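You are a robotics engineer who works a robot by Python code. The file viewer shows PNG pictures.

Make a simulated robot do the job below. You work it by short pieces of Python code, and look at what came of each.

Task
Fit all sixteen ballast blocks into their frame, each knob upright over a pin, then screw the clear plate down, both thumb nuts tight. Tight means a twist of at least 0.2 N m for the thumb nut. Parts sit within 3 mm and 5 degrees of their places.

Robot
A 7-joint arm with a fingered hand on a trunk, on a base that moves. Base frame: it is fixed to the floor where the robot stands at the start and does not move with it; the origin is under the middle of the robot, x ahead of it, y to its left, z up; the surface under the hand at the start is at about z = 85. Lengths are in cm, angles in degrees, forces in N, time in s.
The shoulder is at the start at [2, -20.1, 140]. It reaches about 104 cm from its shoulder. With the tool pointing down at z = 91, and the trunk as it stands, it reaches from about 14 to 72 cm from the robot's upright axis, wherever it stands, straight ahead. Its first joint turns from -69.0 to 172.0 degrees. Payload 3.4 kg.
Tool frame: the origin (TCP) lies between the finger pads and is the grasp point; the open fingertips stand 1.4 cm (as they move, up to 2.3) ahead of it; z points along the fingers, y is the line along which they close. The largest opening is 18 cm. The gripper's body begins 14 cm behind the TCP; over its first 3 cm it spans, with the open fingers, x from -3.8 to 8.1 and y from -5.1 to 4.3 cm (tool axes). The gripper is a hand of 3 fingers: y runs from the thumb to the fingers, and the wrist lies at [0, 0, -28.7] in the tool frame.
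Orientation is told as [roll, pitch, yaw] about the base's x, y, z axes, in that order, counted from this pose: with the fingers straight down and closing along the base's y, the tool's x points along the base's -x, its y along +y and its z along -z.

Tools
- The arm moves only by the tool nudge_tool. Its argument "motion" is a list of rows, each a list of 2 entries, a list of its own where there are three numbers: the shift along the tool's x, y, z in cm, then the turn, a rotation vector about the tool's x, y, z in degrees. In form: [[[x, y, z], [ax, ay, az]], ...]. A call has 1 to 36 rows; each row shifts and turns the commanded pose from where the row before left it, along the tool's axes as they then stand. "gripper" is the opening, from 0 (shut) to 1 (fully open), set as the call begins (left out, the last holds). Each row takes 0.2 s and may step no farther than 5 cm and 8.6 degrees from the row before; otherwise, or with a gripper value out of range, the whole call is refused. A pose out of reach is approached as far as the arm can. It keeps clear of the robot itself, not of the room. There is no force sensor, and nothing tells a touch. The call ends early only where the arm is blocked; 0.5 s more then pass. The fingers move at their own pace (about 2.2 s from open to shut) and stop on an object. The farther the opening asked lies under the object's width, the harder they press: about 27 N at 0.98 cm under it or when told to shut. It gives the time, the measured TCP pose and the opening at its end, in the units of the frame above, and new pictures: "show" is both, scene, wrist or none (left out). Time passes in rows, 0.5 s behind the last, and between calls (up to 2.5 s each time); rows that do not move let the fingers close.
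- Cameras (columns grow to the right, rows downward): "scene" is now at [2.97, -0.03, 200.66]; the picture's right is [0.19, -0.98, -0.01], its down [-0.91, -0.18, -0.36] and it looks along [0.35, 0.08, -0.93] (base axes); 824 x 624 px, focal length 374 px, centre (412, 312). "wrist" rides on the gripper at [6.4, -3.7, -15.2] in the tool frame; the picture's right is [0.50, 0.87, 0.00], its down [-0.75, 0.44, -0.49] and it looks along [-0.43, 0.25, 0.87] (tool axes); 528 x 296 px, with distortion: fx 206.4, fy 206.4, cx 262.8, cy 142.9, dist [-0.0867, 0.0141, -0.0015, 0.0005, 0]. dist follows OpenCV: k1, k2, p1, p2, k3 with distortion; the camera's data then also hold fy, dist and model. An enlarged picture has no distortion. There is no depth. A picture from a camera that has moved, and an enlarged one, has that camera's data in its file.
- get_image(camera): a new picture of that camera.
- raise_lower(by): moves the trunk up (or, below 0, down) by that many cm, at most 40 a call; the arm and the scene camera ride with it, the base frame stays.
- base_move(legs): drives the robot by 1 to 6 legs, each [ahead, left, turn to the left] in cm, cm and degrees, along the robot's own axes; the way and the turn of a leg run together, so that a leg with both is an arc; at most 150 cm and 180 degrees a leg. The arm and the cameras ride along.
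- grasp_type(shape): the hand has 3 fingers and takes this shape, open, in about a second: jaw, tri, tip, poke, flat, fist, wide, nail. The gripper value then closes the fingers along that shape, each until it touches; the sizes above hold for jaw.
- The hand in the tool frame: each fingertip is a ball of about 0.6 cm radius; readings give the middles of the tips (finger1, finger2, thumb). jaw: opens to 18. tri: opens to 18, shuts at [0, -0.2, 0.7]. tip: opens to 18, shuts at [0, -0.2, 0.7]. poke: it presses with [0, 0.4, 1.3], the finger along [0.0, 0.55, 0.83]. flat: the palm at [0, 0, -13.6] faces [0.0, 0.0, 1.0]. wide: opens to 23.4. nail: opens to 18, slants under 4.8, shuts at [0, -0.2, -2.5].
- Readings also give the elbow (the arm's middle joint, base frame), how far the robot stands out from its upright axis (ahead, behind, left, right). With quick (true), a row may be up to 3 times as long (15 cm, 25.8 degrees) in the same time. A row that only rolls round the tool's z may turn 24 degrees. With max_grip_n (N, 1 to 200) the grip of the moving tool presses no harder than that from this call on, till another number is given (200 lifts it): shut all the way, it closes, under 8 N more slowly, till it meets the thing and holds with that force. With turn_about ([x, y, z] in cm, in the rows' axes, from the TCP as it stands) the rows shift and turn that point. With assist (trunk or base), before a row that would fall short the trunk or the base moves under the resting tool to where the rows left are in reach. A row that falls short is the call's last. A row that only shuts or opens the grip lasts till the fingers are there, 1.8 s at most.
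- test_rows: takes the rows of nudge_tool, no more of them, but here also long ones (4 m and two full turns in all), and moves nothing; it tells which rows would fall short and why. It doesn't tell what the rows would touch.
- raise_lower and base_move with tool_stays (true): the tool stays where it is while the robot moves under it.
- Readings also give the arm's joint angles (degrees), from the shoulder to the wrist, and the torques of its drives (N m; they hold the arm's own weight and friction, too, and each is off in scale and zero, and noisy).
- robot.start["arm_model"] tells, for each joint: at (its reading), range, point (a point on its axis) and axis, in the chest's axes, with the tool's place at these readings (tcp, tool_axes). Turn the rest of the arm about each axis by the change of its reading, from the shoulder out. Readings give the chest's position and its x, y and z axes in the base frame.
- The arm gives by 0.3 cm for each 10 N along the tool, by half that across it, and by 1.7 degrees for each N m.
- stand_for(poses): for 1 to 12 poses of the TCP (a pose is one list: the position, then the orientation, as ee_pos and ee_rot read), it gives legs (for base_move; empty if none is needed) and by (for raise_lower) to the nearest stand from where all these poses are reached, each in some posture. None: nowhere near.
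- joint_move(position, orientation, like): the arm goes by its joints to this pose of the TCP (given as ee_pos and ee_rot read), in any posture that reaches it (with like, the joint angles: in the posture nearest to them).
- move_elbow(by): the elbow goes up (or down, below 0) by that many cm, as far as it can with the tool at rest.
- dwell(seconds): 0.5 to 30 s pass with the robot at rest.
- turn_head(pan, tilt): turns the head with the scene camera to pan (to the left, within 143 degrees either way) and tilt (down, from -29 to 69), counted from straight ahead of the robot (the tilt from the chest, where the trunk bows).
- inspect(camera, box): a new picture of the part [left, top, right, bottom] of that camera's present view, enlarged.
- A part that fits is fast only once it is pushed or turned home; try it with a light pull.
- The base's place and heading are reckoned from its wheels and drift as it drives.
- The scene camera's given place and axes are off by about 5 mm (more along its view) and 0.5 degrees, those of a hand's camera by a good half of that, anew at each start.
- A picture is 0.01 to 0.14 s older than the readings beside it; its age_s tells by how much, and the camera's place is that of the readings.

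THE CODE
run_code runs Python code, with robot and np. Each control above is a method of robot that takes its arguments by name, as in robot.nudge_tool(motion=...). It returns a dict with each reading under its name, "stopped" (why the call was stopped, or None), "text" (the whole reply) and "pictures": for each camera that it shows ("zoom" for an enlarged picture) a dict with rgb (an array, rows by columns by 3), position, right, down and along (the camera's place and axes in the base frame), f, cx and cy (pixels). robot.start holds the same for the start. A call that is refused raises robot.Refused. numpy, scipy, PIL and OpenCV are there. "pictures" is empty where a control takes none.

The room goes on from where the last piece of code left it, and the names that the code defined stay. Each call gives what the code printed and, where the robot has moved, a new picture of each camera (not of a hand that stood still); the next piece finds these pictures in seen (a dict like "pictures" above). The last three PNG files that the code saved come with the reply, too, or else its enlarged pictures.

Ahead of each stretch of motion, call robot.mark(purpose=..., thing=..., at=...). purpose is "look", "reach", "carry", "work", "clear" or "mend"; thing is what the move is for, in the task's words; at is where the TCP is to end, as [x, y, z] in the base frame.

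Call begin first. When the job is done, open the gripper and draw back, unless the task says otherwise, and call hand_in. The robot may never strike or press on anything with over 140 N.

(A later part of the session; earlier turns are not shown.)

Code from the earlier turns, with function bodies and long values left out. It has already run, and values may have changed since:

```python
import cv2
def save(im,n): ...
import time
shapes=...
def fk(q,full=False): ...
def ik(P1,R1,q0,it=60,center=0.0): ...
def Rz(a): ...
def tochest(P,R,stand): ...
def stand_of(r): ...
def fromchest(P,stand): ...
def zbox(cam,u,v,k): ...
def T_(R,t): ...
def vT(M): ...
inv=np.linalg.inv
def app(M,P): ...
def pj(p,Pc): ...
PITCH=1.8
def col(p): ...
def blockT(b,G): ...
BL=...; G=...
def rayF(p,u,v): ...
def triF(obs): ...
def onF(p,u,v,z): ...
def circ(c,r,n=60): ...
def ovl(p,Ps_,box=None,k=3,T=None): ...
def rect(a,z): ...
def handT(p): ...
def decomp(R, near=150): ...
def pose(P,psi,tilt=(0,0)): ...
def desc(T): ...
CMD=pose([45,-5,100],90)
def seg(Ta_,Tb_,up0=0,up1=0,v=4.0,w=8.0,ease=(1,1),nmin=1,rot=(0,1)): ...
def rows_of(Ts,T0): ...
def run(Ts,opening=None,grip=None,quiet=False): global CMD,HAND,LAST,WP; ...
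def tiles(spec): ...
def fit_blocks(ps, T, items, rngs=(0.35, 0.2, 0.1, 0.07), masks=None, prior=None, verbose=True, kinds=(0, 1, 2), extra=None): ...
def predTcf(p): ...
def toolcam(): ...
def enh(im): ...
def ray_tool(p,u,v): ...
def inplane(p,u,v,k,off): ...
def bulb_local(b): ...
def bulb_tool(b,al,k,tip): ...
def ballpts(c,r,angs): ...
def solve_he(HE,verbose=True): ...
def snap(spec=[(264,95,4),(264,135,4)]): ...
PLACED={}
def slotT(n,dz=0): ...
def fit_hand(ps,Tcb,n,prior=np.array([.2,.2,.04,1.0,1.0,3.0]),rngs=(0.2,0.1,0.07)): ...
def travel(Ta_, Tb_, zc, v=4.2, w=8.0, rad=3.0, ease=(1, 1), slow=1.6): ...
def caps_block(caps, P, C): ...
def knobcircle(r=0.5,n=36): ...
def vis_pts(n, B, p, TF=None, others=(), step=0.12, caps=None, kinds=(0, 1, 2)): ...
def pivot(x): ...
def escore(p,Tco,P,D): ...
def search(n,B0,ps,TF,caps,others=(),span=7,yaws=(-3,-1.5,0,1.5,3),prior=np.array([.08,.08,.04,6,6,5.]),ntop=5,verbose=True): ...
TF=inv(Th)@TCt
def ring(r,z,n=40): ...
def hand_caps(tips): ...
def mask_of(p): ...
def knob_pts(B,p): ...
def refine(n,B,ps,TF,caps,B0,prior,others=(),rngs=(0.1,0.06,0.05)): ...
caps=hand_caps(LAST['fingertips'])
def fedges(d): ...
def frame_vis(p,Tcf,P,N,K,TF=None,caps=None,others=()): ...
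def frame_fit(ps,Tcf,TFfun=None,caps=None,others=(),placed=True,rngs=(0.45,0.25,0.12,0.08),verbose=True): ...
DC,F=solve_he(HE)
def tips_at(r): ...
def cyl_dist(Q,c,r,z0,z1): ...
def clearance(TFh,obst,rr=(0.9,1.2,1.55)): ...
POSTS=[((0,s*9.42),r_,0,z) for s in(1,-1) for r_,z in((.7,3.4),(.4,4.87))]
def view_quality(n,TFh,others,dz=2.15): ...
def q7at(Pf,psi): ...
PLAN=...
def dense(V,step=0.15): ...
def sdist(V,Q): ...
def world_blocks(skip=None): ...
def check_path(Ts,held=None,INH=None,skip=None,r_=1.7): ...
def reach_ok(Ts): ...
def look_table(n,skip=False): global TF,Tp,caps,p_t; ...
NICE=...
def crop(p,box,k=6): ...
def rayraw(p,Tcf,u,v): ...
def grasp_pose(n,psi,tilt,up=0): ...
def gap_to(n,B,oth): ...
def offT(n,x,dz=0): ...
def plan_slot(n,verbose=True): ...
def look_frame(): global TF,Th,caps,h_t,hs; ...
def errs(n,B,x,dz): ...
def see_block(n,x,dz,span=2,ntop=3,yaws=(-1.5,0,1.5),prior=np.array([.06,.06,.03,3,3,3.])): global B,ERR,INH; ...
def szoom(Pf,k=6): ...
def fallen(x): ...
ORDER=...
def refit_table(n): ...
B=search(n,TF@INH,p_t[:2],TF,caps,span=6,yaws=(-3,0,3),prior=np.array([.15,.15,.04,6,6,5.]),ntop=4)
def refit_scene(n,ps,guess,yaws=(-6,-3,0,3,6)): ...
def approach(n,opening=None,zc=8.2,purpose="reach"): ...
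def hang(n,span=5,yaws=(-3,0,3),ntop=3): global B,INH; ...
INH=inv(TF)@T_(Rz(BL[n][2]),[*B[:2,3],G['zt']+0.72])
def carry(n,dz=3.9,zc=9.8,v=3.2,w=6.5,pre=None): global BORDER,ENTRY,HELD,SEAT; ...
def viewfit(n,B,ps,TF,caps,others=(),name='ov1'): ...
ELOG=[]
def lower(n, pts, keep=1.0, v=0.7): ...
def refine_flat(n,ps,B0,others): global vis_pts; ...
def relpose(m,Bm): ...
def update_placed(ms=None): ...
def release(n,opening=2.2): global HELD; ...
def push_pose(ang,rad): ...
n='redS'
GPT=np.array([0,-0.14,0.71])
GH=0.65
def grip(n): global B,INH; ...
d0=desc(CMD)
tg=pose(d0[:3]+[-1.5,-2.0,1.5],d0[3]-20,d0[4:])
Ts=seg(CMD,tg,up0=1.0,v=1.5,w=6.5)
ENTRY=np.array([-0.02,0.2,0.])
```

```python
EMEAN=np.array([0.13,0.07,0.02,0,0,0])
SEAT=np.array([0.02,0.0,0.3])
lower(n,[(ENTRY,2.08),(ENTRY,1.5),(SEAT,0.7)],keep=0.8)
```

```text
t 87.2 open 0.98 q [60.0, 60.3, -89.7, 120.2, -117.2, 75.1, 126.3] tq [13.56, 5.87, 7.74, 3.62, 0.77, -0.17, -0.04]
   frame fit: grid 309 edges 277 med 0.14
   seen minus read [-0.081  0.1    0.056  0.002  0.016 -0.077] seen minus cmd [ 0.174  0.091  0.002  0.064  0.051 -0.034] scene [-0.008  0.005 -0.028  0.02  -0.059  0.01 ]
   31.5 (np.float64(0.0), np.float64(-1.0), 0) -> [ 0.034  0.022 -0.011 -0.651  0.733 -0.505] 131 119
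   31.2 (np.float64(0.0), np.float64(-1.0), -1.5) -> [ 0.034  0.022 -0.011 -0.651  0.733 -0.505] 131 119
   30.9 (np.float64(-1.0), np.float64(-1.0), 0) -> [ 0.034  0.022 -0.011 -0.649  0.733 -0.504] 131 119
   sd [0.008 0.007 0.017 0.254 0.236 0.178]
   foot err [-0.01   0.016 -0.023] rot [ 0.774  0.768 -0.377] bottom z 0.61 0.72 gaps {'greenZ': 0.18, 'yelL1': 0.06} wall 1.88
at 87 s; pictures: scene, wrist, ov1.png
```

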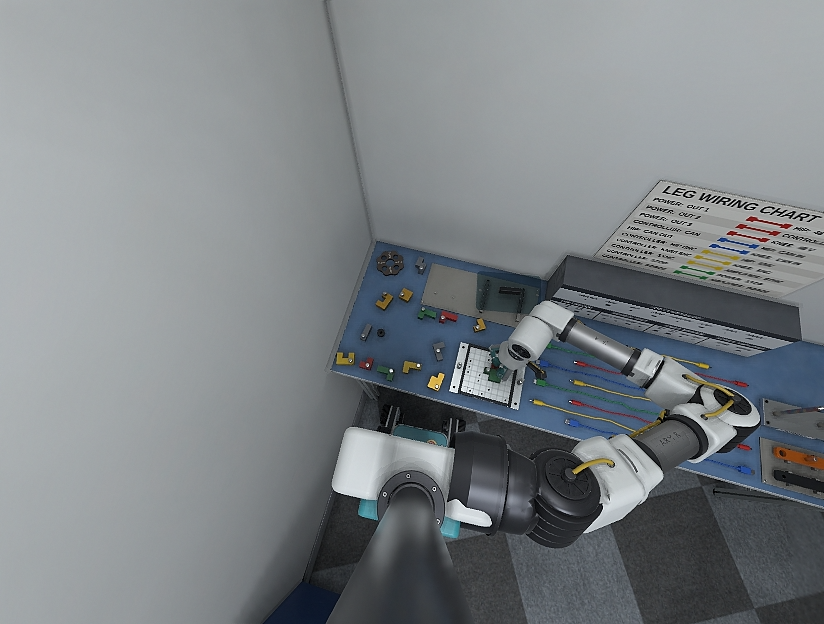

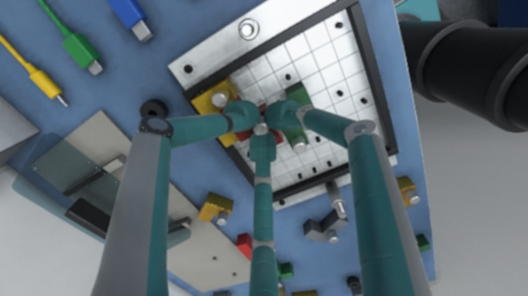

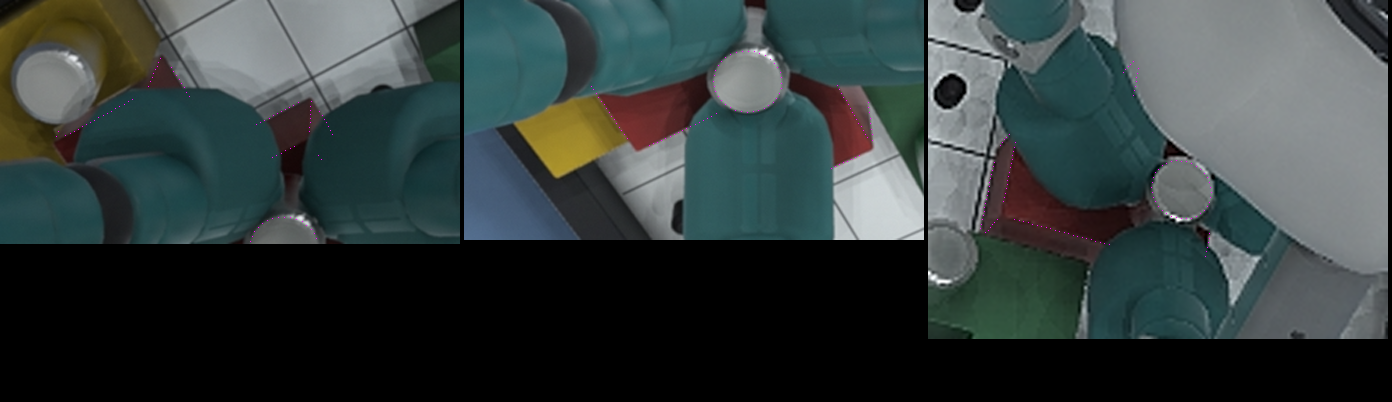

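```python
def lower(n,pts,keep=0.8,v=0.7,level=True,prior=np.array([.05,.05,.03,1.5,1.5,2.])):
    e0=desc(TF)-desc(inv(F)@CMD);C0=CMD.copy();q0=LAST['joint angles'];Ts=[];prev=CMD;c0=desc(inv(F)@CMD)
    for x,dz in pts:
        if level: w_=desc(offT(n,x,dz)@inv(INH))-keep*e0-(1-keep)*EMEAN
        else:
            foot=app(B,[0,0,-G['H']]);dy=vT(inv(offT(n,x,dz))@B)[5];mv=T_(np.eye(3),app(offT(n,x,dz),[0,0,-G['H']]))@T_(Rz(-dy),[0,0,0])@T_(np.eye(3),-foot)
            w_=desc(mv@TF)-np.r_[keep*e0[:3]+(1-keep)*EMEAN[:3],e0[3:]]
        T=F@pose(w_[:3],w_[3],w_[4:]);Ts+=seg(prev,T,v=v,w=3,ease=(0,0));prev=T
    run(Ts,quiet=True);print('t',LAST['time_s'],'open',LAST['opening'],'q',LAST['joint angles'],'tq',LAST['joint torques'])
    see_block(n,*pts[-1],prior=prior,ntop=2);ELOG.append(dict(C=[C0]+Ts,q0=q0,q1=LAST['joint angles'],e0=e0,e1=desc(TF)-desc(inv(F)@CMD),dz=pts[-1][1]))
def seat(n,rel=2.2):
    lower(n,[(SEAT,-0.04)],v=0.4,level=False)
    if ERR[4].mean()<0.12 and np.abs(ERR[0][:2]).max()<0.1: release(n,rel);return True
    print('NOT RELEASED');return False
seat(n)
```

```text
t 88.0 open 0.99 q [59.4, 60.1, -89.9, 119.4, -117.5, 74.5, 125.5] tq [13.37, 5.23, 7.4, 2.98, 0.46, -0.14, 0.01]
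   frame fit: grid 308 edges 263 med 0.12
   seen minus read [-0.142  0.018  0.074  0.033  0.02   0.042] seen minus cmd [0.197 0.067 0.051 0.159 0.078 0.11 ] scene [-0.004  0.01  -0.028  0.028 -0.064  0.016]
   27.1 (np.float64(-1.0), np.float64(-2.0), 0) -> [-0.011 -0.009  0.006  0.543 -1.122  0.018] 111 103
   26.3 (np.float64(-1.0), np.float64(-1.0), 1.5) -> [-0.011 -0.009  0.006  0.534 -1.12   0.024] 110 101
   sd [0.009 0.007 0.018 0.282 0.273 0.235]
   foot err [ 0.04  -0.058  0.05 ] rot [-0.323  0.369  0.117] bottom z -0.01 0.02 gaps {'greenZ': 0.22, 'yelL1': 0.01} wall 1.81
released: open 2.25 [[1.5, 0.91, 0.71], [-1.72, 0.88, 0.8], [0.01, -1.55, 0.7]]
   frame fit: grid 324 edges 276 med 0.12
   seen minus read [-0.043  0.125  0.064  0.059  0.038 -0.052] seen minus cmd [0.13  0.035 0.054 0.17  0.138 0.04 ] scene [-0.008  0.003 -0.026  0.023 -0.073  0.015]
    greenZ [-0.08  -0.037  0.355] 227 191
    yelL1 [0.096 0.02  0.858] 148 127
    redS [ 0.076 -0.027  0.956] 192 151
at 89 s; pictures: scene, wrist, ov1.png
```

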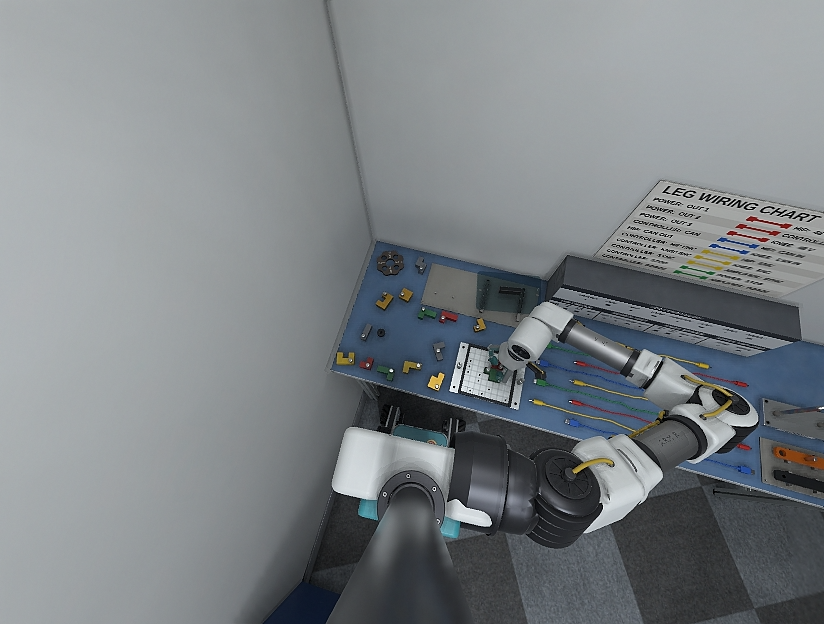

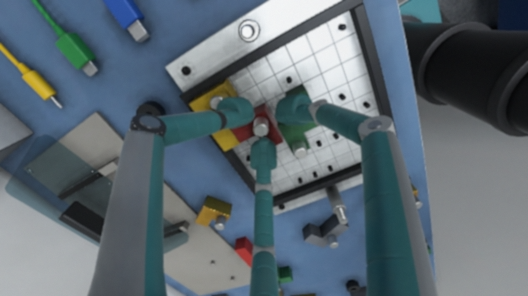

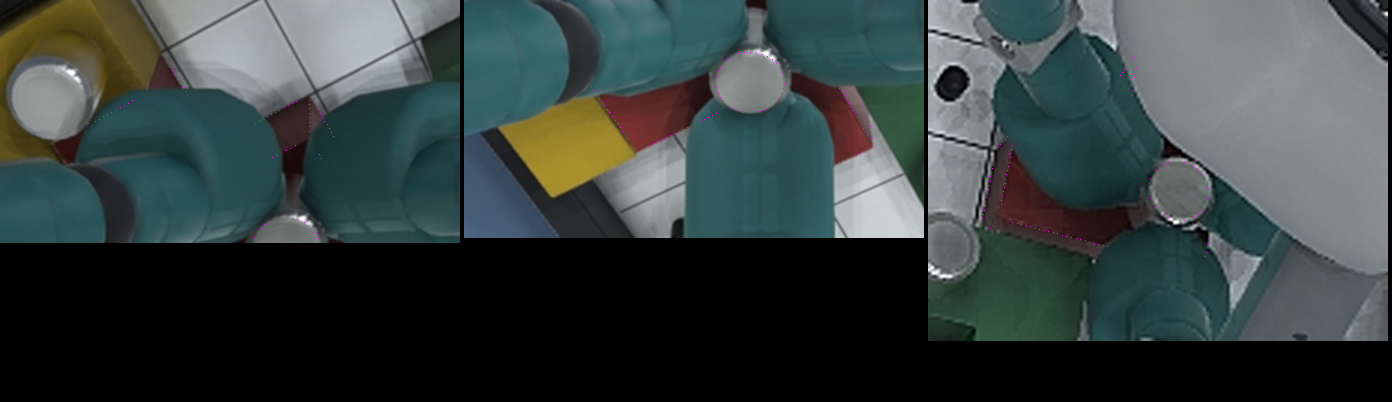

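```python
print(clearance(TF,[(PLACED['yelL1'][:2,3],0.6,1.9,3.35)],rr=(1.0,)),clearance(TF,[(PLACED['yelL1'][:2,3],0.6,1.9,3.35)],rr=(1.6,)))
p=zbox('wrist',235,112,5);save(cv2.resize(p['rgb'],None,fx=2,fy=2,interpolation=cv2.INTER_CUBIC),'ov1')
save(szoom([3,-4,2],14)['rgb'],'ov2')
```

```text
(np.float64(0.9355110535134595), np.float64(0.01640625818784769)) (np.float64(0.4596708583538317), np.float64(-0.583505158403978))
at 89 s; pictures: ov1.png, ov2.png
```

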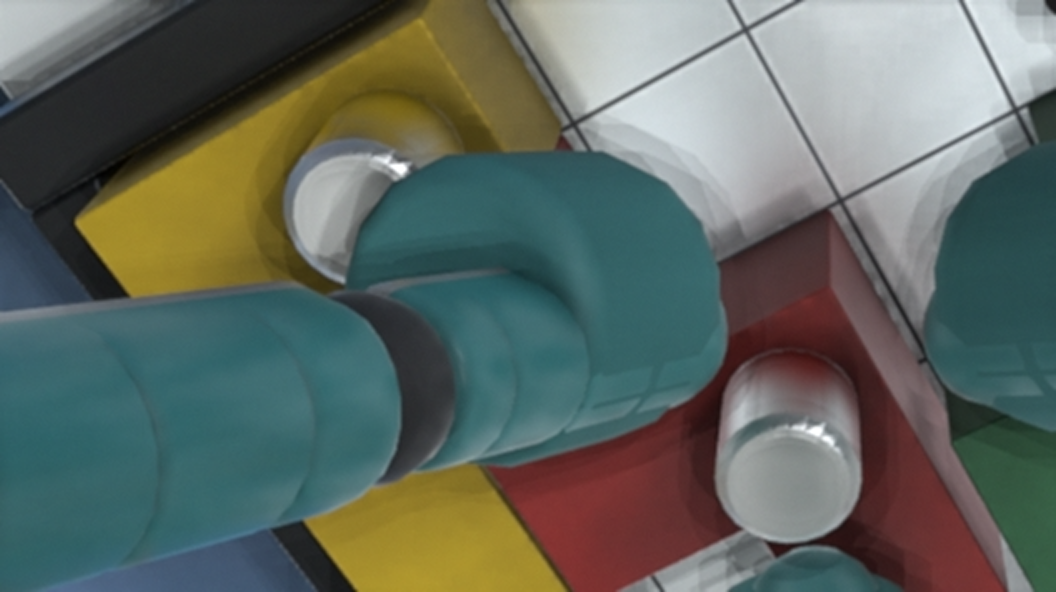

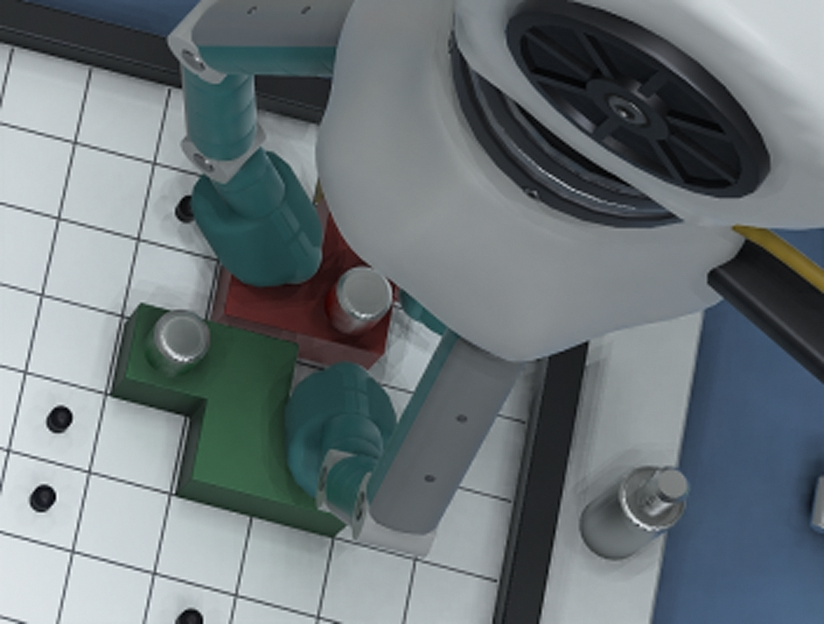

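```python
def armpts(q,r):
    P,R,pts,axs=fk(q,True);CA=np.array(r['chest axes']).T;W=pts@CA.T+r['chest position'];return W,axs@CA.T,CA@P+r['chest position']
W_,A_,P_=armpts(LAST['joint angles'],LAST);W_=W_+(CMD[:3,3]-P_)
wc=W_[5];side=(W_[4]+A_[4]*((wc-W_[4])@A_[4]))-wc;print(side,np.linalg.norm(side),A_[5])
sph_=[(wc,4.6),(wc+side,4.6),(wc-0.2*side,4.6)]
p=szoom(app(inv(F),wc+side/2),5);im=p['rgb'].copy()
for c,r_ in sph_:
    Pc=app(p['Tcf'],app(inv(F),c));cv2.circle(im,tuple(int(x) for x in pj(p,Pc)),int(r_*p['f']/Pc[2]),(255,0,255),1)
save(im,'ov1')
```

```text
[ 6.114 -2.563  0.062] 6.6299699727731936 [-0.922  0.387 -0.01 ]
at 89 s; pictures: ov1.png
```

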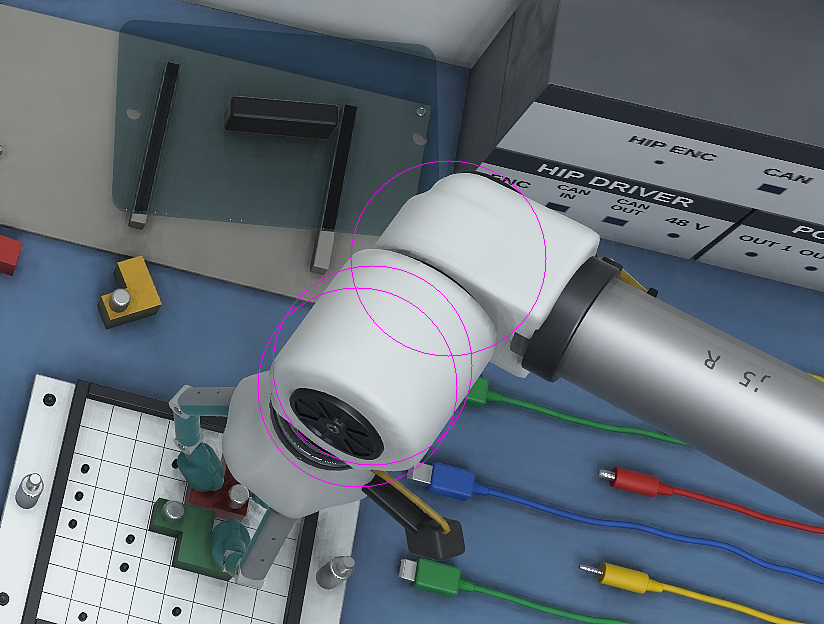

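```python
def arm_clear(Ts,q=None,verbose=False):
    q=np.array(LAST['joint angles'] if q is None else q);SD=stand_of(LAST);wl=wb=99
    for T in Ts:
        q,e,_=ik(*tochest(T[:3,3],T[:3,:3],SD),q);P,R,pts,axs=fk(q,True);W=np.array([fromchest(p,SD) for p in pts]);A=axs@Rz(SD[2]).T
        wc=W[5];side=(W[4]+A[4]*((wc-W[4])@A[4]))-wc;Q=app(inv(F),np.array([wc+side,wc-0.2*side,wc,W[4],W[3]]));rad=np.array([4.6,4.6,4.6,7,7])
        wl=min(wl,(49.25-Q[:,1]-rad).min());wb=min(wb,(37.0-Q[:,0]-rad).min())
    return round(wl,1),round(wb,1),np.round(q)
for tl in [(0,-5),(0,-7),(0,-9),(3,-8),(-3,-8)]:
    Ts=travel(CMD,F@grasp_pose('greyS',111,tl,0),F[2,3]+8.2,rad=2.6);print(tl,arm_clear(Ts));check_path(Ts,skip='greyS')
```

```text
(0, -5) (np.float64(14.6), np.float64(0.7), array([  70.,    0.,  -90.,   44., -108.,   72.,   30.]))
   path: 16 rows; clearance block 9.00 fingers 0.26 left wall 15.2 back wall 2.0
(0, -7) (np.float64(14.7), np.float64(1.6), array([  70.,    1.,  -91.,   47., -110.,   71.,   33.]))
   path: 16 rows; clearance block 9.00 fingers 0.26 left wall 15.2 back wall 2.6
(0, -9) (np.float64(14.7), np.float64(2.5), array([  70.,    2.,  -92.,   50., -111.,   71.,   35.]))
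   path: 16 rows; clearance block 9.00 fingers 0.26 left wall 15.2 back wall 3.0
(3, -8) (np.float64(16.2), np.float64(2.0), array([  70.,    4.,  -90.,   52., -110.,   69.,   34.]))
   path: 16 rows; clearance block 9.00 fingers 0.26 left wall 15.6 back wall 2.8
(-3, -8) (np.float64(13.1), np.float64(2.0), array([  71.,   -1.,  -92.,   46., -111.,   73.,   34.]))
   path: 16 rows; clearance block 9.00 fingers 0.26 left wall 13.9 back wall 2.8
at 89 s; pictures: none, as the robot has not moved
```

```python
IDX={m:np.linalg.norm(np.mean(shapes[m],0))*PITCH*len(shapes[m]) for m in shapes}
FORCE={m:(200 if 3.4*IDX[m]>=24 else max(14,round(3.6*IDX[m]))) for m in shapes};print(FORCE)
def approach(n,opening=None,zc=8.2,purpose="reach"):
    global GPT,GH
    psi,tilt=PLAN[n];GPT=np.array([0.04,-0.22 if FORCE[n]==200 else -0.15,0.71]);GH=0.65+0.01*np.hypot(*tilt)
    Ts=travel(CMD,F@grasp_pose(n,psi,tilt,1.0),F[2,3]+zc,rad=2.6)
    c,w=check_path(Ts,skip=n,r_=1.6);a=arm_clear(Ts);print('   arm',a)
    assert c>0.05 and w>0.8 and min(a[:2])>1.2 and reach_ok(Ts)
    robot.mark(purpose=purpose,thing=NICE[n]+" ballast block",at=[float(x) for x in (F@grasp_pose(n,psi,tilt))[:3,3]])
    run(Ts,opening=opening);look_table(n);refit_table(n)
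def cage():
    t=np.array(LAST['fingertips']);k=app(INH,[0,0,GH])[:2];d=t[1,:2]-t[0,:2];nn=np.array([d[1],-d[0]])/np.linalg.norm(d);return float((t[0,:2]-k)@nn)
def grip(n):
    global INH,B
    want=grasp_pose(n,*PLAN[n],0);e=desc(TF)-desc(inv(F)@CMD);want[:3,3]+=0.4*(e[:3]-np.array([.08,.06,0.0]))
    run(seg(CMD,CMD@inv(TF)@want,v=0.7,nmin=2,ease=(0,0)),quiet=True)
    run([CMD],opening=0,grip=7,quiet=True);print('   7 N: open',LAST['opening'],LAST['fingertips'])
    run([CMD],opening=0,grip=FORCE[n],quiet=True);print('t',LAST['time_s'],FORCE[n],'N: open',LAST['opening'],LAST['fingertips'])
    look_table(n,skip=True)
    B0=blockT(BL[n],G);B=search(n,B0,p_t[:2],TF,caps,span=0,yaws=(-4,-2,0,2,4),prior=np.array([.2,.2,.03,1,1,4.]),ntop=3,verbose=False)
    INH=inv(TF)@B;print('   moved by grip',vT(inv(B0)@B),'grip point in tool',app(INH,[0,0,GH]),'cage',round(cage(),2));viewfit(n,B,p_t[:2],TF,caps)
n='greyS';PLAN[n]=(111,(0,-7));approach(n)
```

```text
{'redS': 14, 'goldU': 200, 'goldO': 18, 'greyS': 200, 'greenL1': 20, 'redL': 200, 'goldV': 14, 'greyI': 19, 'yelL1': 200, 'greenZ': 200, 'greyL': 14, 'yelU': 200, 'redV': 14, 'greenL2': 20, 'yelL2': 200, 'yelP': 200}
   path: 16 rows; clearance block 9.00 fingers 0.16 left wall 15.2 back wall 2.7
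   arm (np.float64(14.7), np.float64(1.6), array([  71.,    2.,  -91.,   49., -109.,   72.,   33.]))
t 93.5 open 2.15 cmd [ 72.436  23.033  89.376 111.233   0.025  -7.029] hand-cmd [ 0.17   0.12  -0.165  0.012 -0.272 -0.08 ]
   q [71.6, 1.4, -91.1, 49.2, -109.5, 72.9, 34.0] tq [24.24, -2.56, 7.73, 1.85, 0.78, -0.14, -0.01] tips [[1.5, 0.91, 0.71], [-1.49, 0.88, 0.71], [-0.02, -1.79, 0.83]] trunk 3.7
n 173 med 0.26 inl 0.75
   seen minus read [-0.115 -0.021 -0.088  0.32   0.036  0.01 ] seen minus cmd [ 0.054  0.101 -0.254  0.317 -0.281 -0.058]
   block vs map [ 0.016 -0.013 -0.    -0.     0.004  0.326] (167, np.int64(116))
at 94 s; pictures: scene, wrist, ov2.png
```

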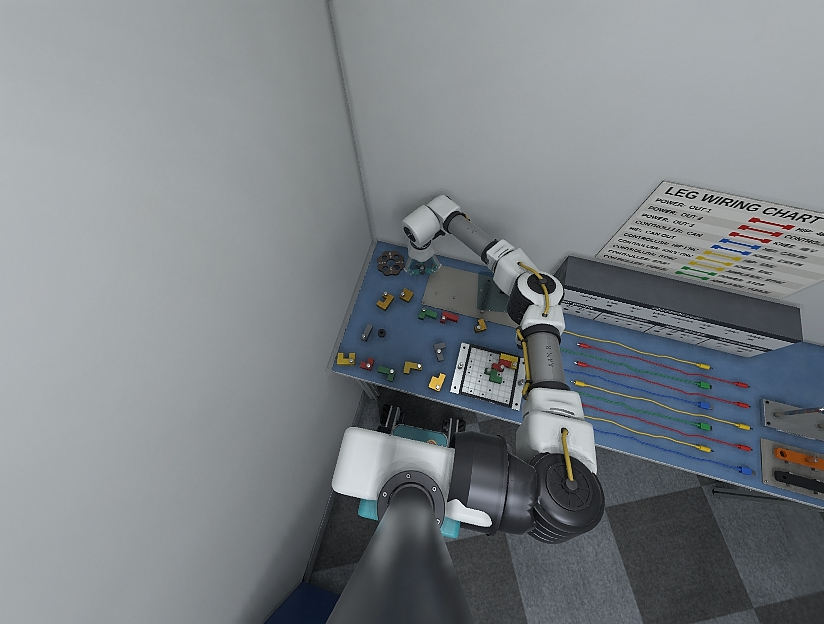

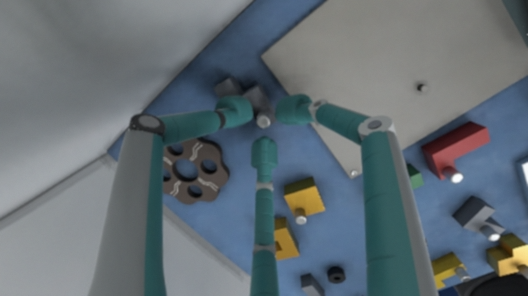

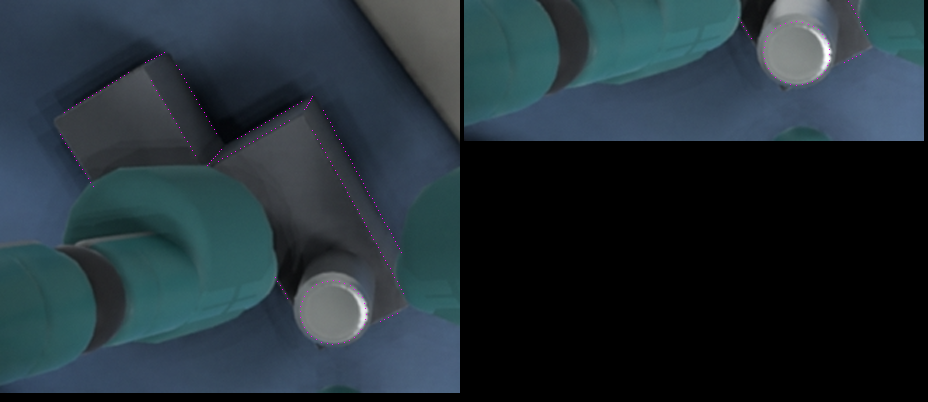

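```python
grip(n)
```

```text
7 N: open 1.13 [[0.76, 0.48, 0.63], [-0.82, 0.46, 0.63], [-0.06, -1.2, 0.72]]
t 97.2 200 N: open 1.19 [[0.74, 0.49, 0.58], [-0.57, 0.47, 0.61], [-0.03, -0.88, 0.64]]
n 9 med 0.1 inl 1.0
   seen minus read [-0.024 -0.064 -0.     0.01   0.001 -0.   ] seen minus cmd [ 0.132  0.028 -0.098  0.22  -0.035  0.23 ]
   sd [0.008 0.01  0.025 0.202 0.225 0.197]
   moved by grip [ 0.055 -0.059  0.014 -0.292  0.195 -0.603] grip point in tool [ 0.047 -0.197  0.746] cage 0.68
at 97 s; pictures: scene, wrist, ov1.png
```

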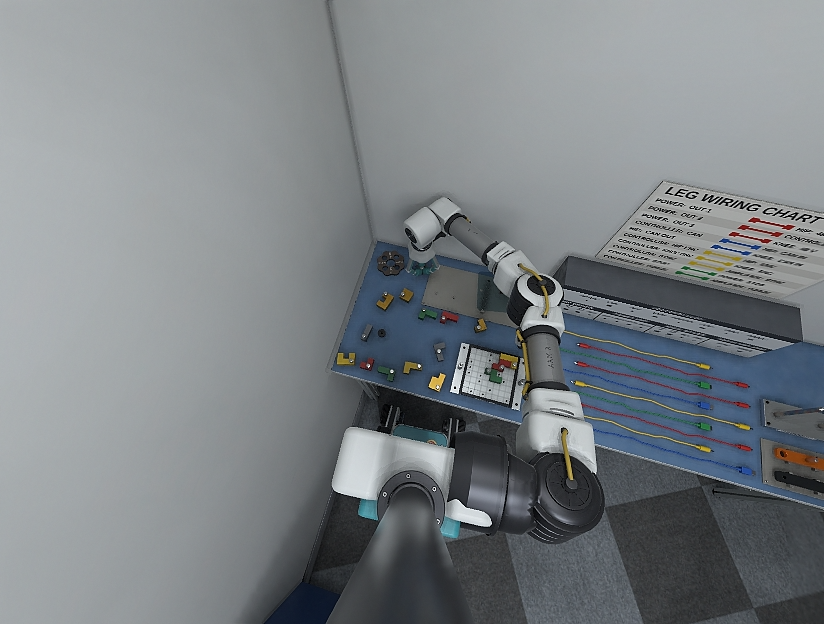

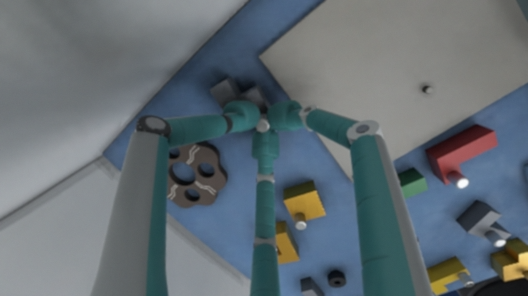

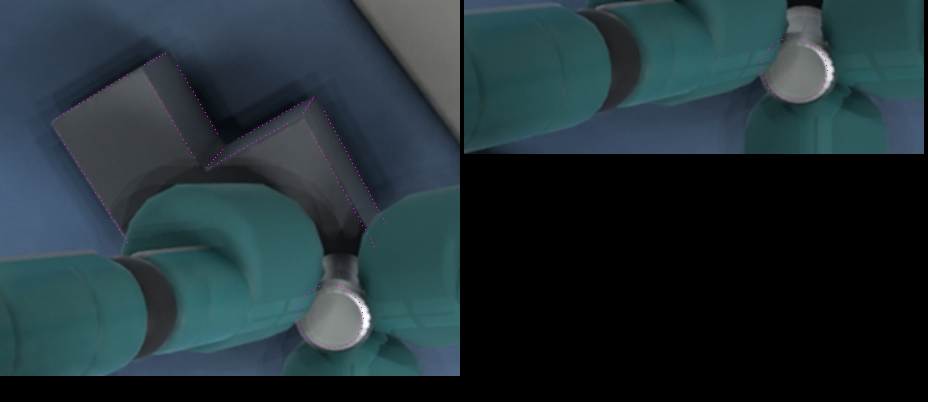

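```python
def lift_check(n,d=(-1.0,-2.0,1.8),dpsi=0):
    robot.mark(purpose="carry",thing=NICE[n]+" ballast block",at=[float(x) for x in (F@slotT(n)@inv(INH))[:3,3]])
    d0=desc(CMD);tg=pose(d0[:3]+d,d0[3]+dpsi,d0[4:])
    Ts=seg(CMD,tg,up0=min(d[2],1.3),v=1.5,w=6.5);c,w=check_path(Ts,n,INH);assert c>0.2
    run(Ts,quiet=True);print('t',LAST['time_s'],'open',LAST['opening'],LAST['fingertips'])
    assert LAST['opening']>0.4
    hang(n,7,ntop=2);print('   cage',round(cage(),2))
lift_check(n,(-1.5,-2.5,2.0),-10)
```

```text
path: 4 rows; clearance block 9.00 fingers 7.01 left wall 15.5 back wall 2.9
t 99.0 open 1.2 [[0.56, 0.54, 0.67], [-0.57, 0.47, 0.61], [0.08, -1.14, 0.5]]
n 110 med 0.1 inl 0.98
   seen minus read [-0.097 -0.073  0.05   0.037 -0.002  0.008] seen minus cmd [0.09  0.06  0.029 0.129 0.145 0.19 ]
   24.4 (np.float64(-2.0), np.float64(-1.0), 0) -> [ 0.005  0.041 -0.028 -0.857 -0.32  -0.975] 160 121
   23.9 (np.float64(-1.0), np.float64(-1.0), 0) -> [ 0.005  0.041 -0.028 -0.867 -0.326 -0.982] 162 122
   sd [0.009 0.011 0.029 0.234 0.244 0.152]
grip point in tool [ 0.012 -0.218  0.776] knob axis in tool [ 1.094 -6.824] tilt [ 0.171 -0.22 ] over bench 2.09 2.12
   cage 0.72
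at 99 s; pictures: scene, wrist, ov1.png
```

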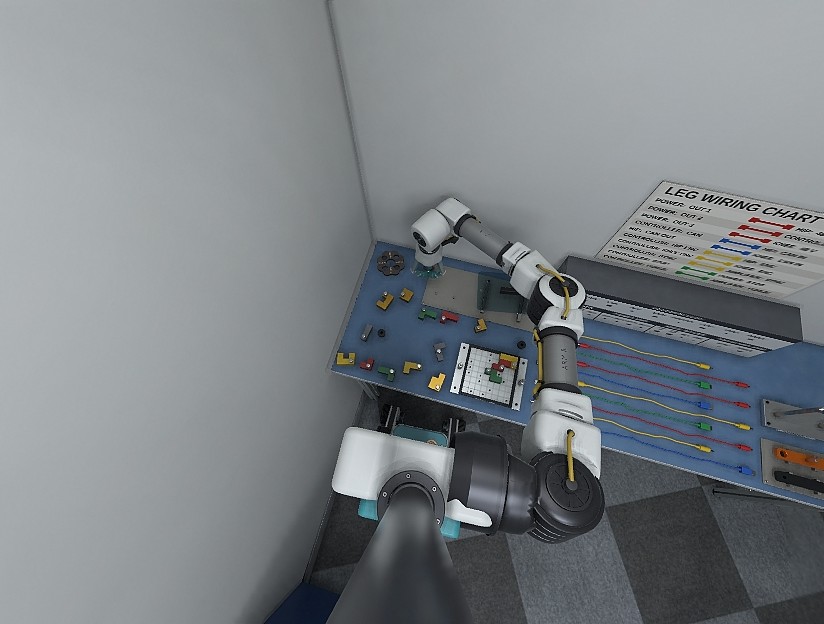

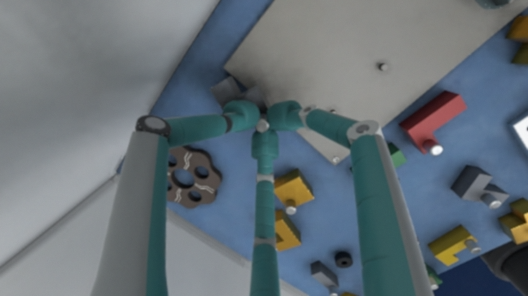

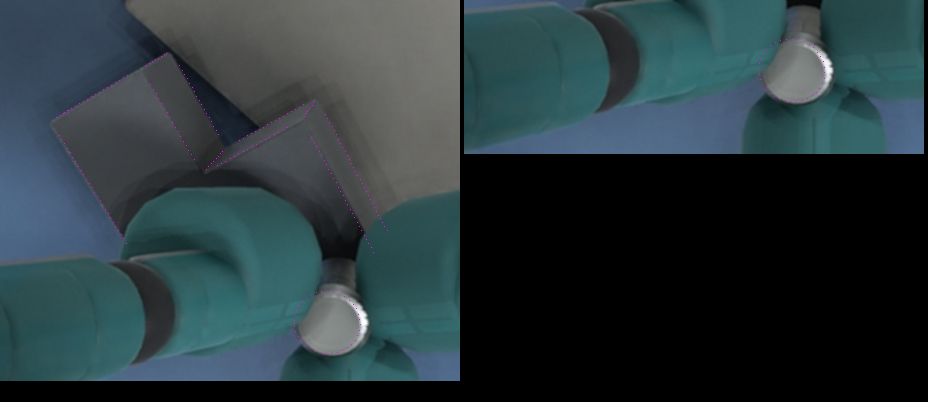

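```python
def plan_slot(n,verbose=True):
    oth=[(m,Bm) for m,Bm in PLACED.items() if m!=n];g0_,w0=gap_to(n,slotT(n),oth);oth=[(m,Bm) for m,Bm in oth if g0_.get(m,9)<0.8]
    fut=[(m,slotT(m)) for m in ORDER if m not in PLACED and m!=n];gf=gap_to(n,slotT(n),fut)[0];fut=[(m,Bm) for m,Bm in fut if gf.get(m,9)<0.3]
    best=None
    for yaw in (0,-.4,.4,-.8,.8):
        for dx in np.arange(-.1,.101,.025):
            for dy in np.arange(-.1,.101,.025):
                g,w=gap_to(n,offT(n,(dx,dy,yaw)),oth);gf=gap_to(n,offT(n,(dx,dy,yaw)),fut)[0]
                c=min([min(v,0.06) for v in g.values()]+[min(w,0.09)-0.03])+0.5*min([min(v,.15) for v in gf.values()]+[.15])+0.1*sum(min(v,.15) for v in gf.values())-0.15*np.hypot(dx,dy)-0.02*abs(yaw)
                if best is None or c>best[0]: best=(c,(dx,dy,yaw))
    seat=np.array(best[1]);best=None
    for yaw in (seat[2],seat[2]-.5,seat[2]+.5):
        for dx in np.arange(-.25,.251,.025):
            for dy in np.arange(-.25,.251,.025):
                B_=offT(n,(dx,dy,yaw));g,w=gap_to(n,B_,oth)
                v=[min(list(gap_to(n,offT(n,(dx+a,dy+b,yaw)),oth)[0].values())+[.3]) for a,b in ((.1,0),(-.1,0),(0,.1),(0,-.1))] if min(list(g.values())+[.3])>0.02 else [-1]*4
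                c=np.minimum(v,0.12).sum()+2*min(min(v),0.12)-0.03*np.hypot(dx-seat[0],dy-seat[1])-0.03*abs(yaw-seat[2])
                if best is None or c>best[0]: best=(c,(dx,dy,yaw))
    entry=np.array(best[1]);f=lambda x:({k:round(float(v),2) for k,v in gap_to(n,offT(n,x),oth)[0].items()},round(float(gap_to(n,offT(n,x),oth)[1]),2))
    if verbose: print('   seat',seat,f(seat),'entry',entry,f(entry))
    return seat,entry,w0<0.5
def fingers_ok(n):
    obst=POSTS+[(Bm[:2,3],0.6,1.9,3.35) for m,Bm in PLACED.items() if m!=n]
    print('   finger clearance at the seat (ball, pad)',np.round(clearance(offT(n,SEAT)@inv(INH),obst),2),'at entry',np.round(clearance(offT(n,ENTRY,0.7)@inv(INH),obst,rr=(1.0,)),2))
t0=time.time();carry(n,dz=3.7);fingers_ok(n);print(time.time()-t0)
```

```text
seat [0.025 0.025 0.   ] ({'greenZ': 0.03, 'yelL1': 0.15, 'redS': 0.03}, 0.11) entry [-0.    -0.175  0.   ] ({'greenZ': 0.15, 'yelL1': 0.18, 'redS': 0.16}, -0.09)
   path: 19 rows; clearance block 0.54 fingers 2.60 left wall 17.3 back wall 4.3
   to [44.489 -8.891 92.944 31.565 -6.406 -2.675]
t 103.4 open 1.22 cmd [44.489 -8.891 92.944 31.565 -6.406 -2.675] hand-cmd [ 0.031  0.075 -0.093  0.222 -0.257  0.019]
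   q [63.9, 56.0, -91.6, 126.0, -120.1, 86.2, 135.4] tq [13.91, 3.47, 7.69, 3.71, 0.77, 0.18, 0.05] tips [[0.66, 0.49, 0.6], [-0.62, 0.23, 0.61], [0.04, -1.16, 0.59]] trunk 3.7
   frame fit: grid 334 edges 331 med 0.11
   seen minus read [ 0.1   -0.004  0.061  0.012  0.094 -0.027] seen minus cmd [ 0.134  0.073 -0.032  0.219 -0.161  0.039] scene [ 0.003  0.006 -0.028  0.043 -0.049  0.018]
   30.6 (np.float64(2.0), np.float64(-3.0), -2) -> [ 0.081  0.024  0.052  0.846  0.065 -1.255] 171 150
   29.8 (np.float64(1.0), np.float64(-3.0), -2) -> [ 0.081  0.024  0.052  0.846  0.065 -1.255] 171 150
   29.3 (np.float64(0.0), np.float64(-4.0), 0) -> [ 0.081  0.024  0.052  0.846  0.064 -1.254] 171 149
   28.1 (np.float64(-3.0), np.float64(-3.0), 0) -> [ 0.081  0.024  0.052  0.845  0.065 -1.256] 171 149
   28.0 (np.float64(3.0), np.float64(-2.0), -2) -> [ 0.081  0.024  0.053  0.844  0.074 -1.247] 170 149
   sd [0.008 0.01  0.029 0.183 0.263 0.135]
   foot err [ 0.196 -0.015  0.022] rot [-0.105 -0.785 -1.042] bottom z 3.71 3.77 gaps {'greenZ': 0.23, 'yelL1': 0.03, 'redS': -0.05} wall -0.15
   grip point [ 0.034 -0.306  0.734] axis in tool [ 1.846 -6.432]
   finger clearance at the seat (ball, pad) [ 0.23 -0.39] at entry [ 0.39 -0.08]
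42.9398193359375
at 103 s; pictures: scene, wrist, ov1.png
```

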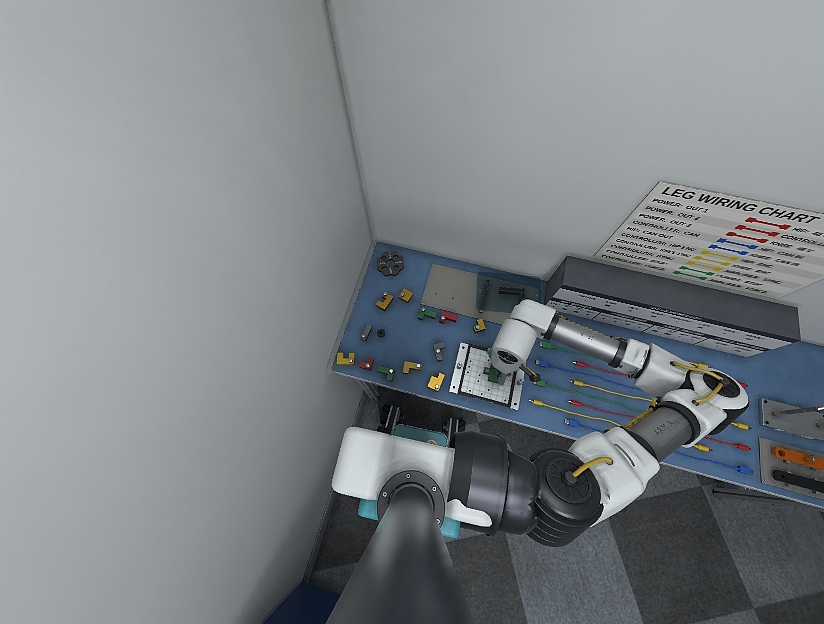

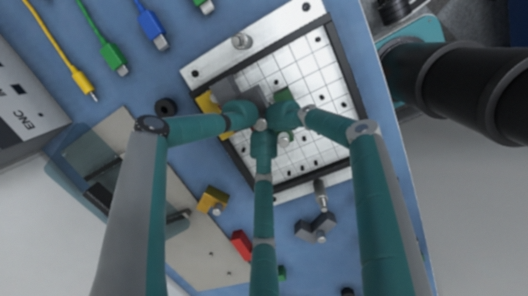

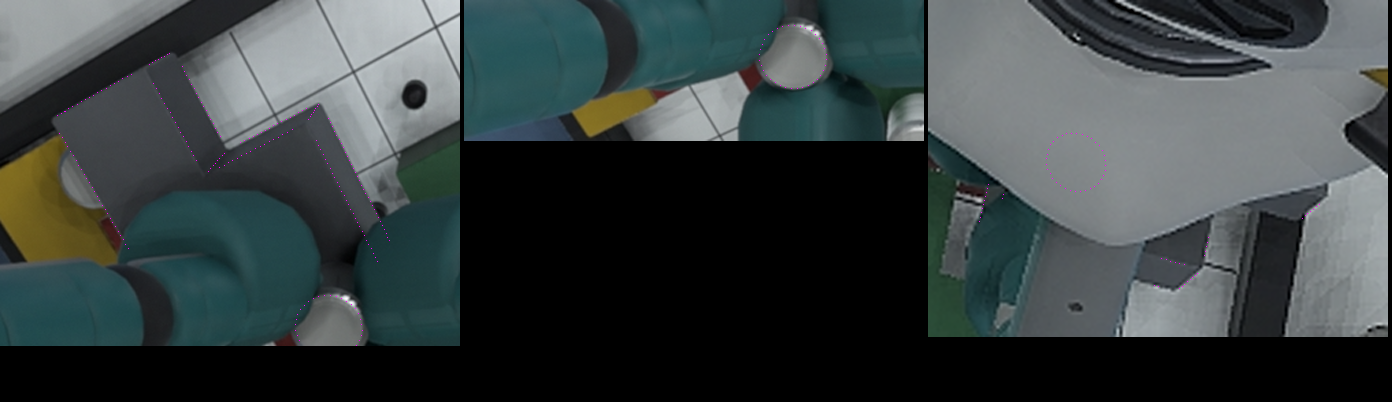

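```python
SEAT=np.array([0.02,-0.01,0.])
def stageB(n,need=0.035,tries=2):
    for k in range(tries):
        lower(n,[(ENTRY,2.17 if k==0 else 2.1)],keep=0.6 if k==0 else 1.0)
        if ERR[2]>need and np.abs(ERR[1][:2]).max()<1.5: return True
    return ERR[2]>0.0
def stageC(n):
    dzc=1.25 if BORDER else 0.72
    lower(n,[(ENTRY,2.05),(ENTRY,1.6),(SEAT,dzc)],keep=0.85,v=0.6,level=False)
    return abs(ERR[0][2])<0.15 and np.abs(ERR[1][:2]).max()<2.5
ok=stageB(n) and stageC(n);print(ok)
```

```text
t 104.5 open 1.23 q [62.6, 55.7, -92.3, 124.4, -121.2, 84.6, 133.8] tq [13.58, 3.53, 7.7, 3.48, 0.75, 0.09, 0.0]
   frame fit: grid 345 edges 309 med 0.1
   seen minus read [ 0.053  0.017  0.18   0.047  0.089 -0.118] seen minus cmd [ 0.195  0.005 -0.03  -0.021 -0.046 -0.132] scene [ 0.002  0.005 -0.029  0.057 -0.045  0.019]
   35.6 (np.float64(0.0), np.float64(0.0), 0) -> [-0.011 -0.001 -0.009 -0.114 -0.598  0.113] 165 147
   35.6 (np.float64(0.0), np.float64(-1.0), 0) -> [-0.011 -0.001 -0.009 -0.114 -0.599  0.113] 165 147
   sd [0.007 0.008 0.023 0.169 0.249 0.118]
   foot err [ 0.066 -0.081 -0.028] rot [-0.543 -0.057 -0.03 ] bottom z 2.13 2.19 gaps {'greenZ': 0.21, 'yelL1': 0.11, 'redS': 0.09} wall -0.17
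t 105.7 open 1.23 q [61.7, 54.9, -92.5, 123.5, -122.0, 84.0, 134.0] tq [13.93, 3.38, 7.67, 3.83, 0.9, -0.12, 0.11]
   frame fit: grid 347 edges 281 med 0.1
   seen minus read [ 0.034  0.004 -0.041  0.087 -0.    -0.095] seen minus cmd [ 0.198  0.066 -0.02   0.01   0.038 -0.058] scene [-0.004 -0.002 -0.029  0.034 -0.049  0.014]
   38.4 (np.float64(0.0), np.float64(0.0), 0) -> [ 0.011  0.005  0.005 -0.089 -0.273  0.029] 157 141
   38.1 (np.float64(-1.0), np.float64(-1.0), 0) -> [ 0.011  0.005  0.005 -0.089 -0.273  0.029] 157 141
   sd [0.008 0.008 0.023 0.172 0.215 0.143]
   foot err [0.009 0.032 0.007] rot [-0.732  0.109  0.057] bottom z 1.24 1.31 gaps {'greenZ': 0.03, 'yelL1': 0.15, 'redS': 0.03} wall 0.11
True
at 106 s; pictures: scene, wrist, ov1.png
```

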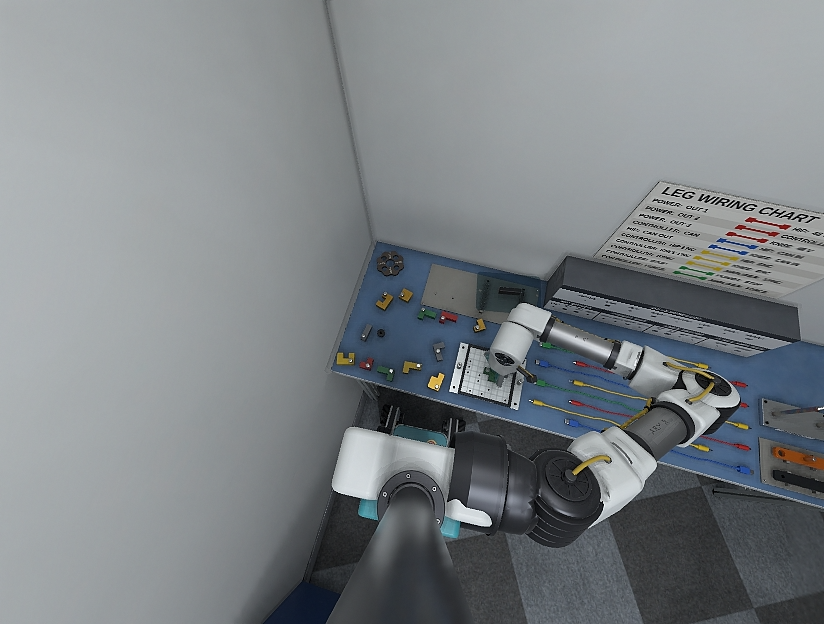

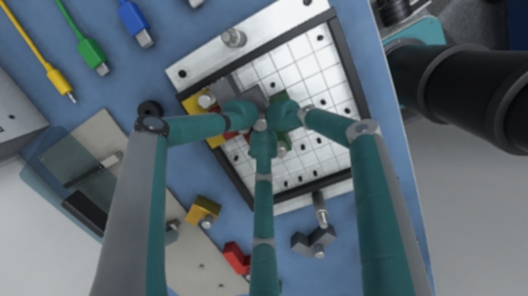

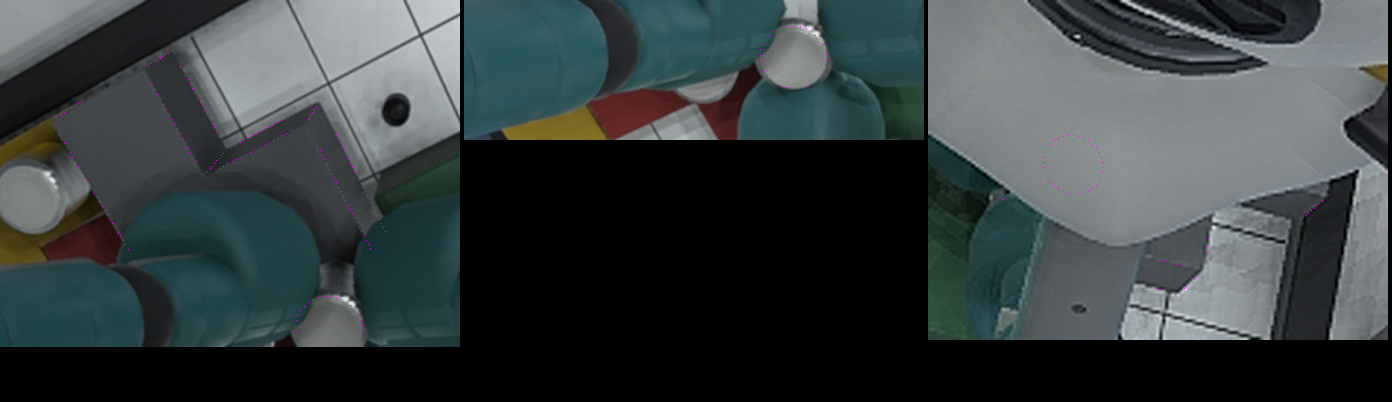

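```python
EMEAN=np.array([0.17,0.06,0.0,0,0,0])
SEAT=np.array([0.02,0.01,0.])
seat(n)
```

```text
t 106.9 open 1.26 q [60.5, 54.5, -93.0, 122.4, -123.3, 82.9, 133.8] tq [13.53, 4.47, 7.41, 4.12, 0.66, 0.01, 0.01]
   frame fit: grid 336 edges 268 med 0.09
   seen minus read [ 0.056  0.08   0.147  0.042  0.066 -0.061] seen minus cmd [ 0.14   0.084  0.016  0.061  0.105 -0.002] scene [-0.005  0.007 -0.028  0.032 -0.054  0.015]
   37.0 (np.float64(0.0), np.float64(-2.0), 0) -> [ 0.016  0.043 -0.019 -1.929 -2.217 -0.23 ] 169 117
   36.7 (np.float64(0.0), np.float64(-1.0), 0) -> [ 0.034  0.021  0.015 -1.595  0.289  0.559] 156 100
   sd [0.009 0.01  0.027 0.253 0.222 0.168]
   foot err [-0.104 -0.097  0.017] rot [-2.885  2.097 -0.189] bottom z -0.1 0.17 gaps {'greenZ': 0.06, 'yelL1': 0.27, 'redS': 0.14} wall -0.01
NOT RELEASED
at 107 s; pictures: scene, wrist, ov1.png
```

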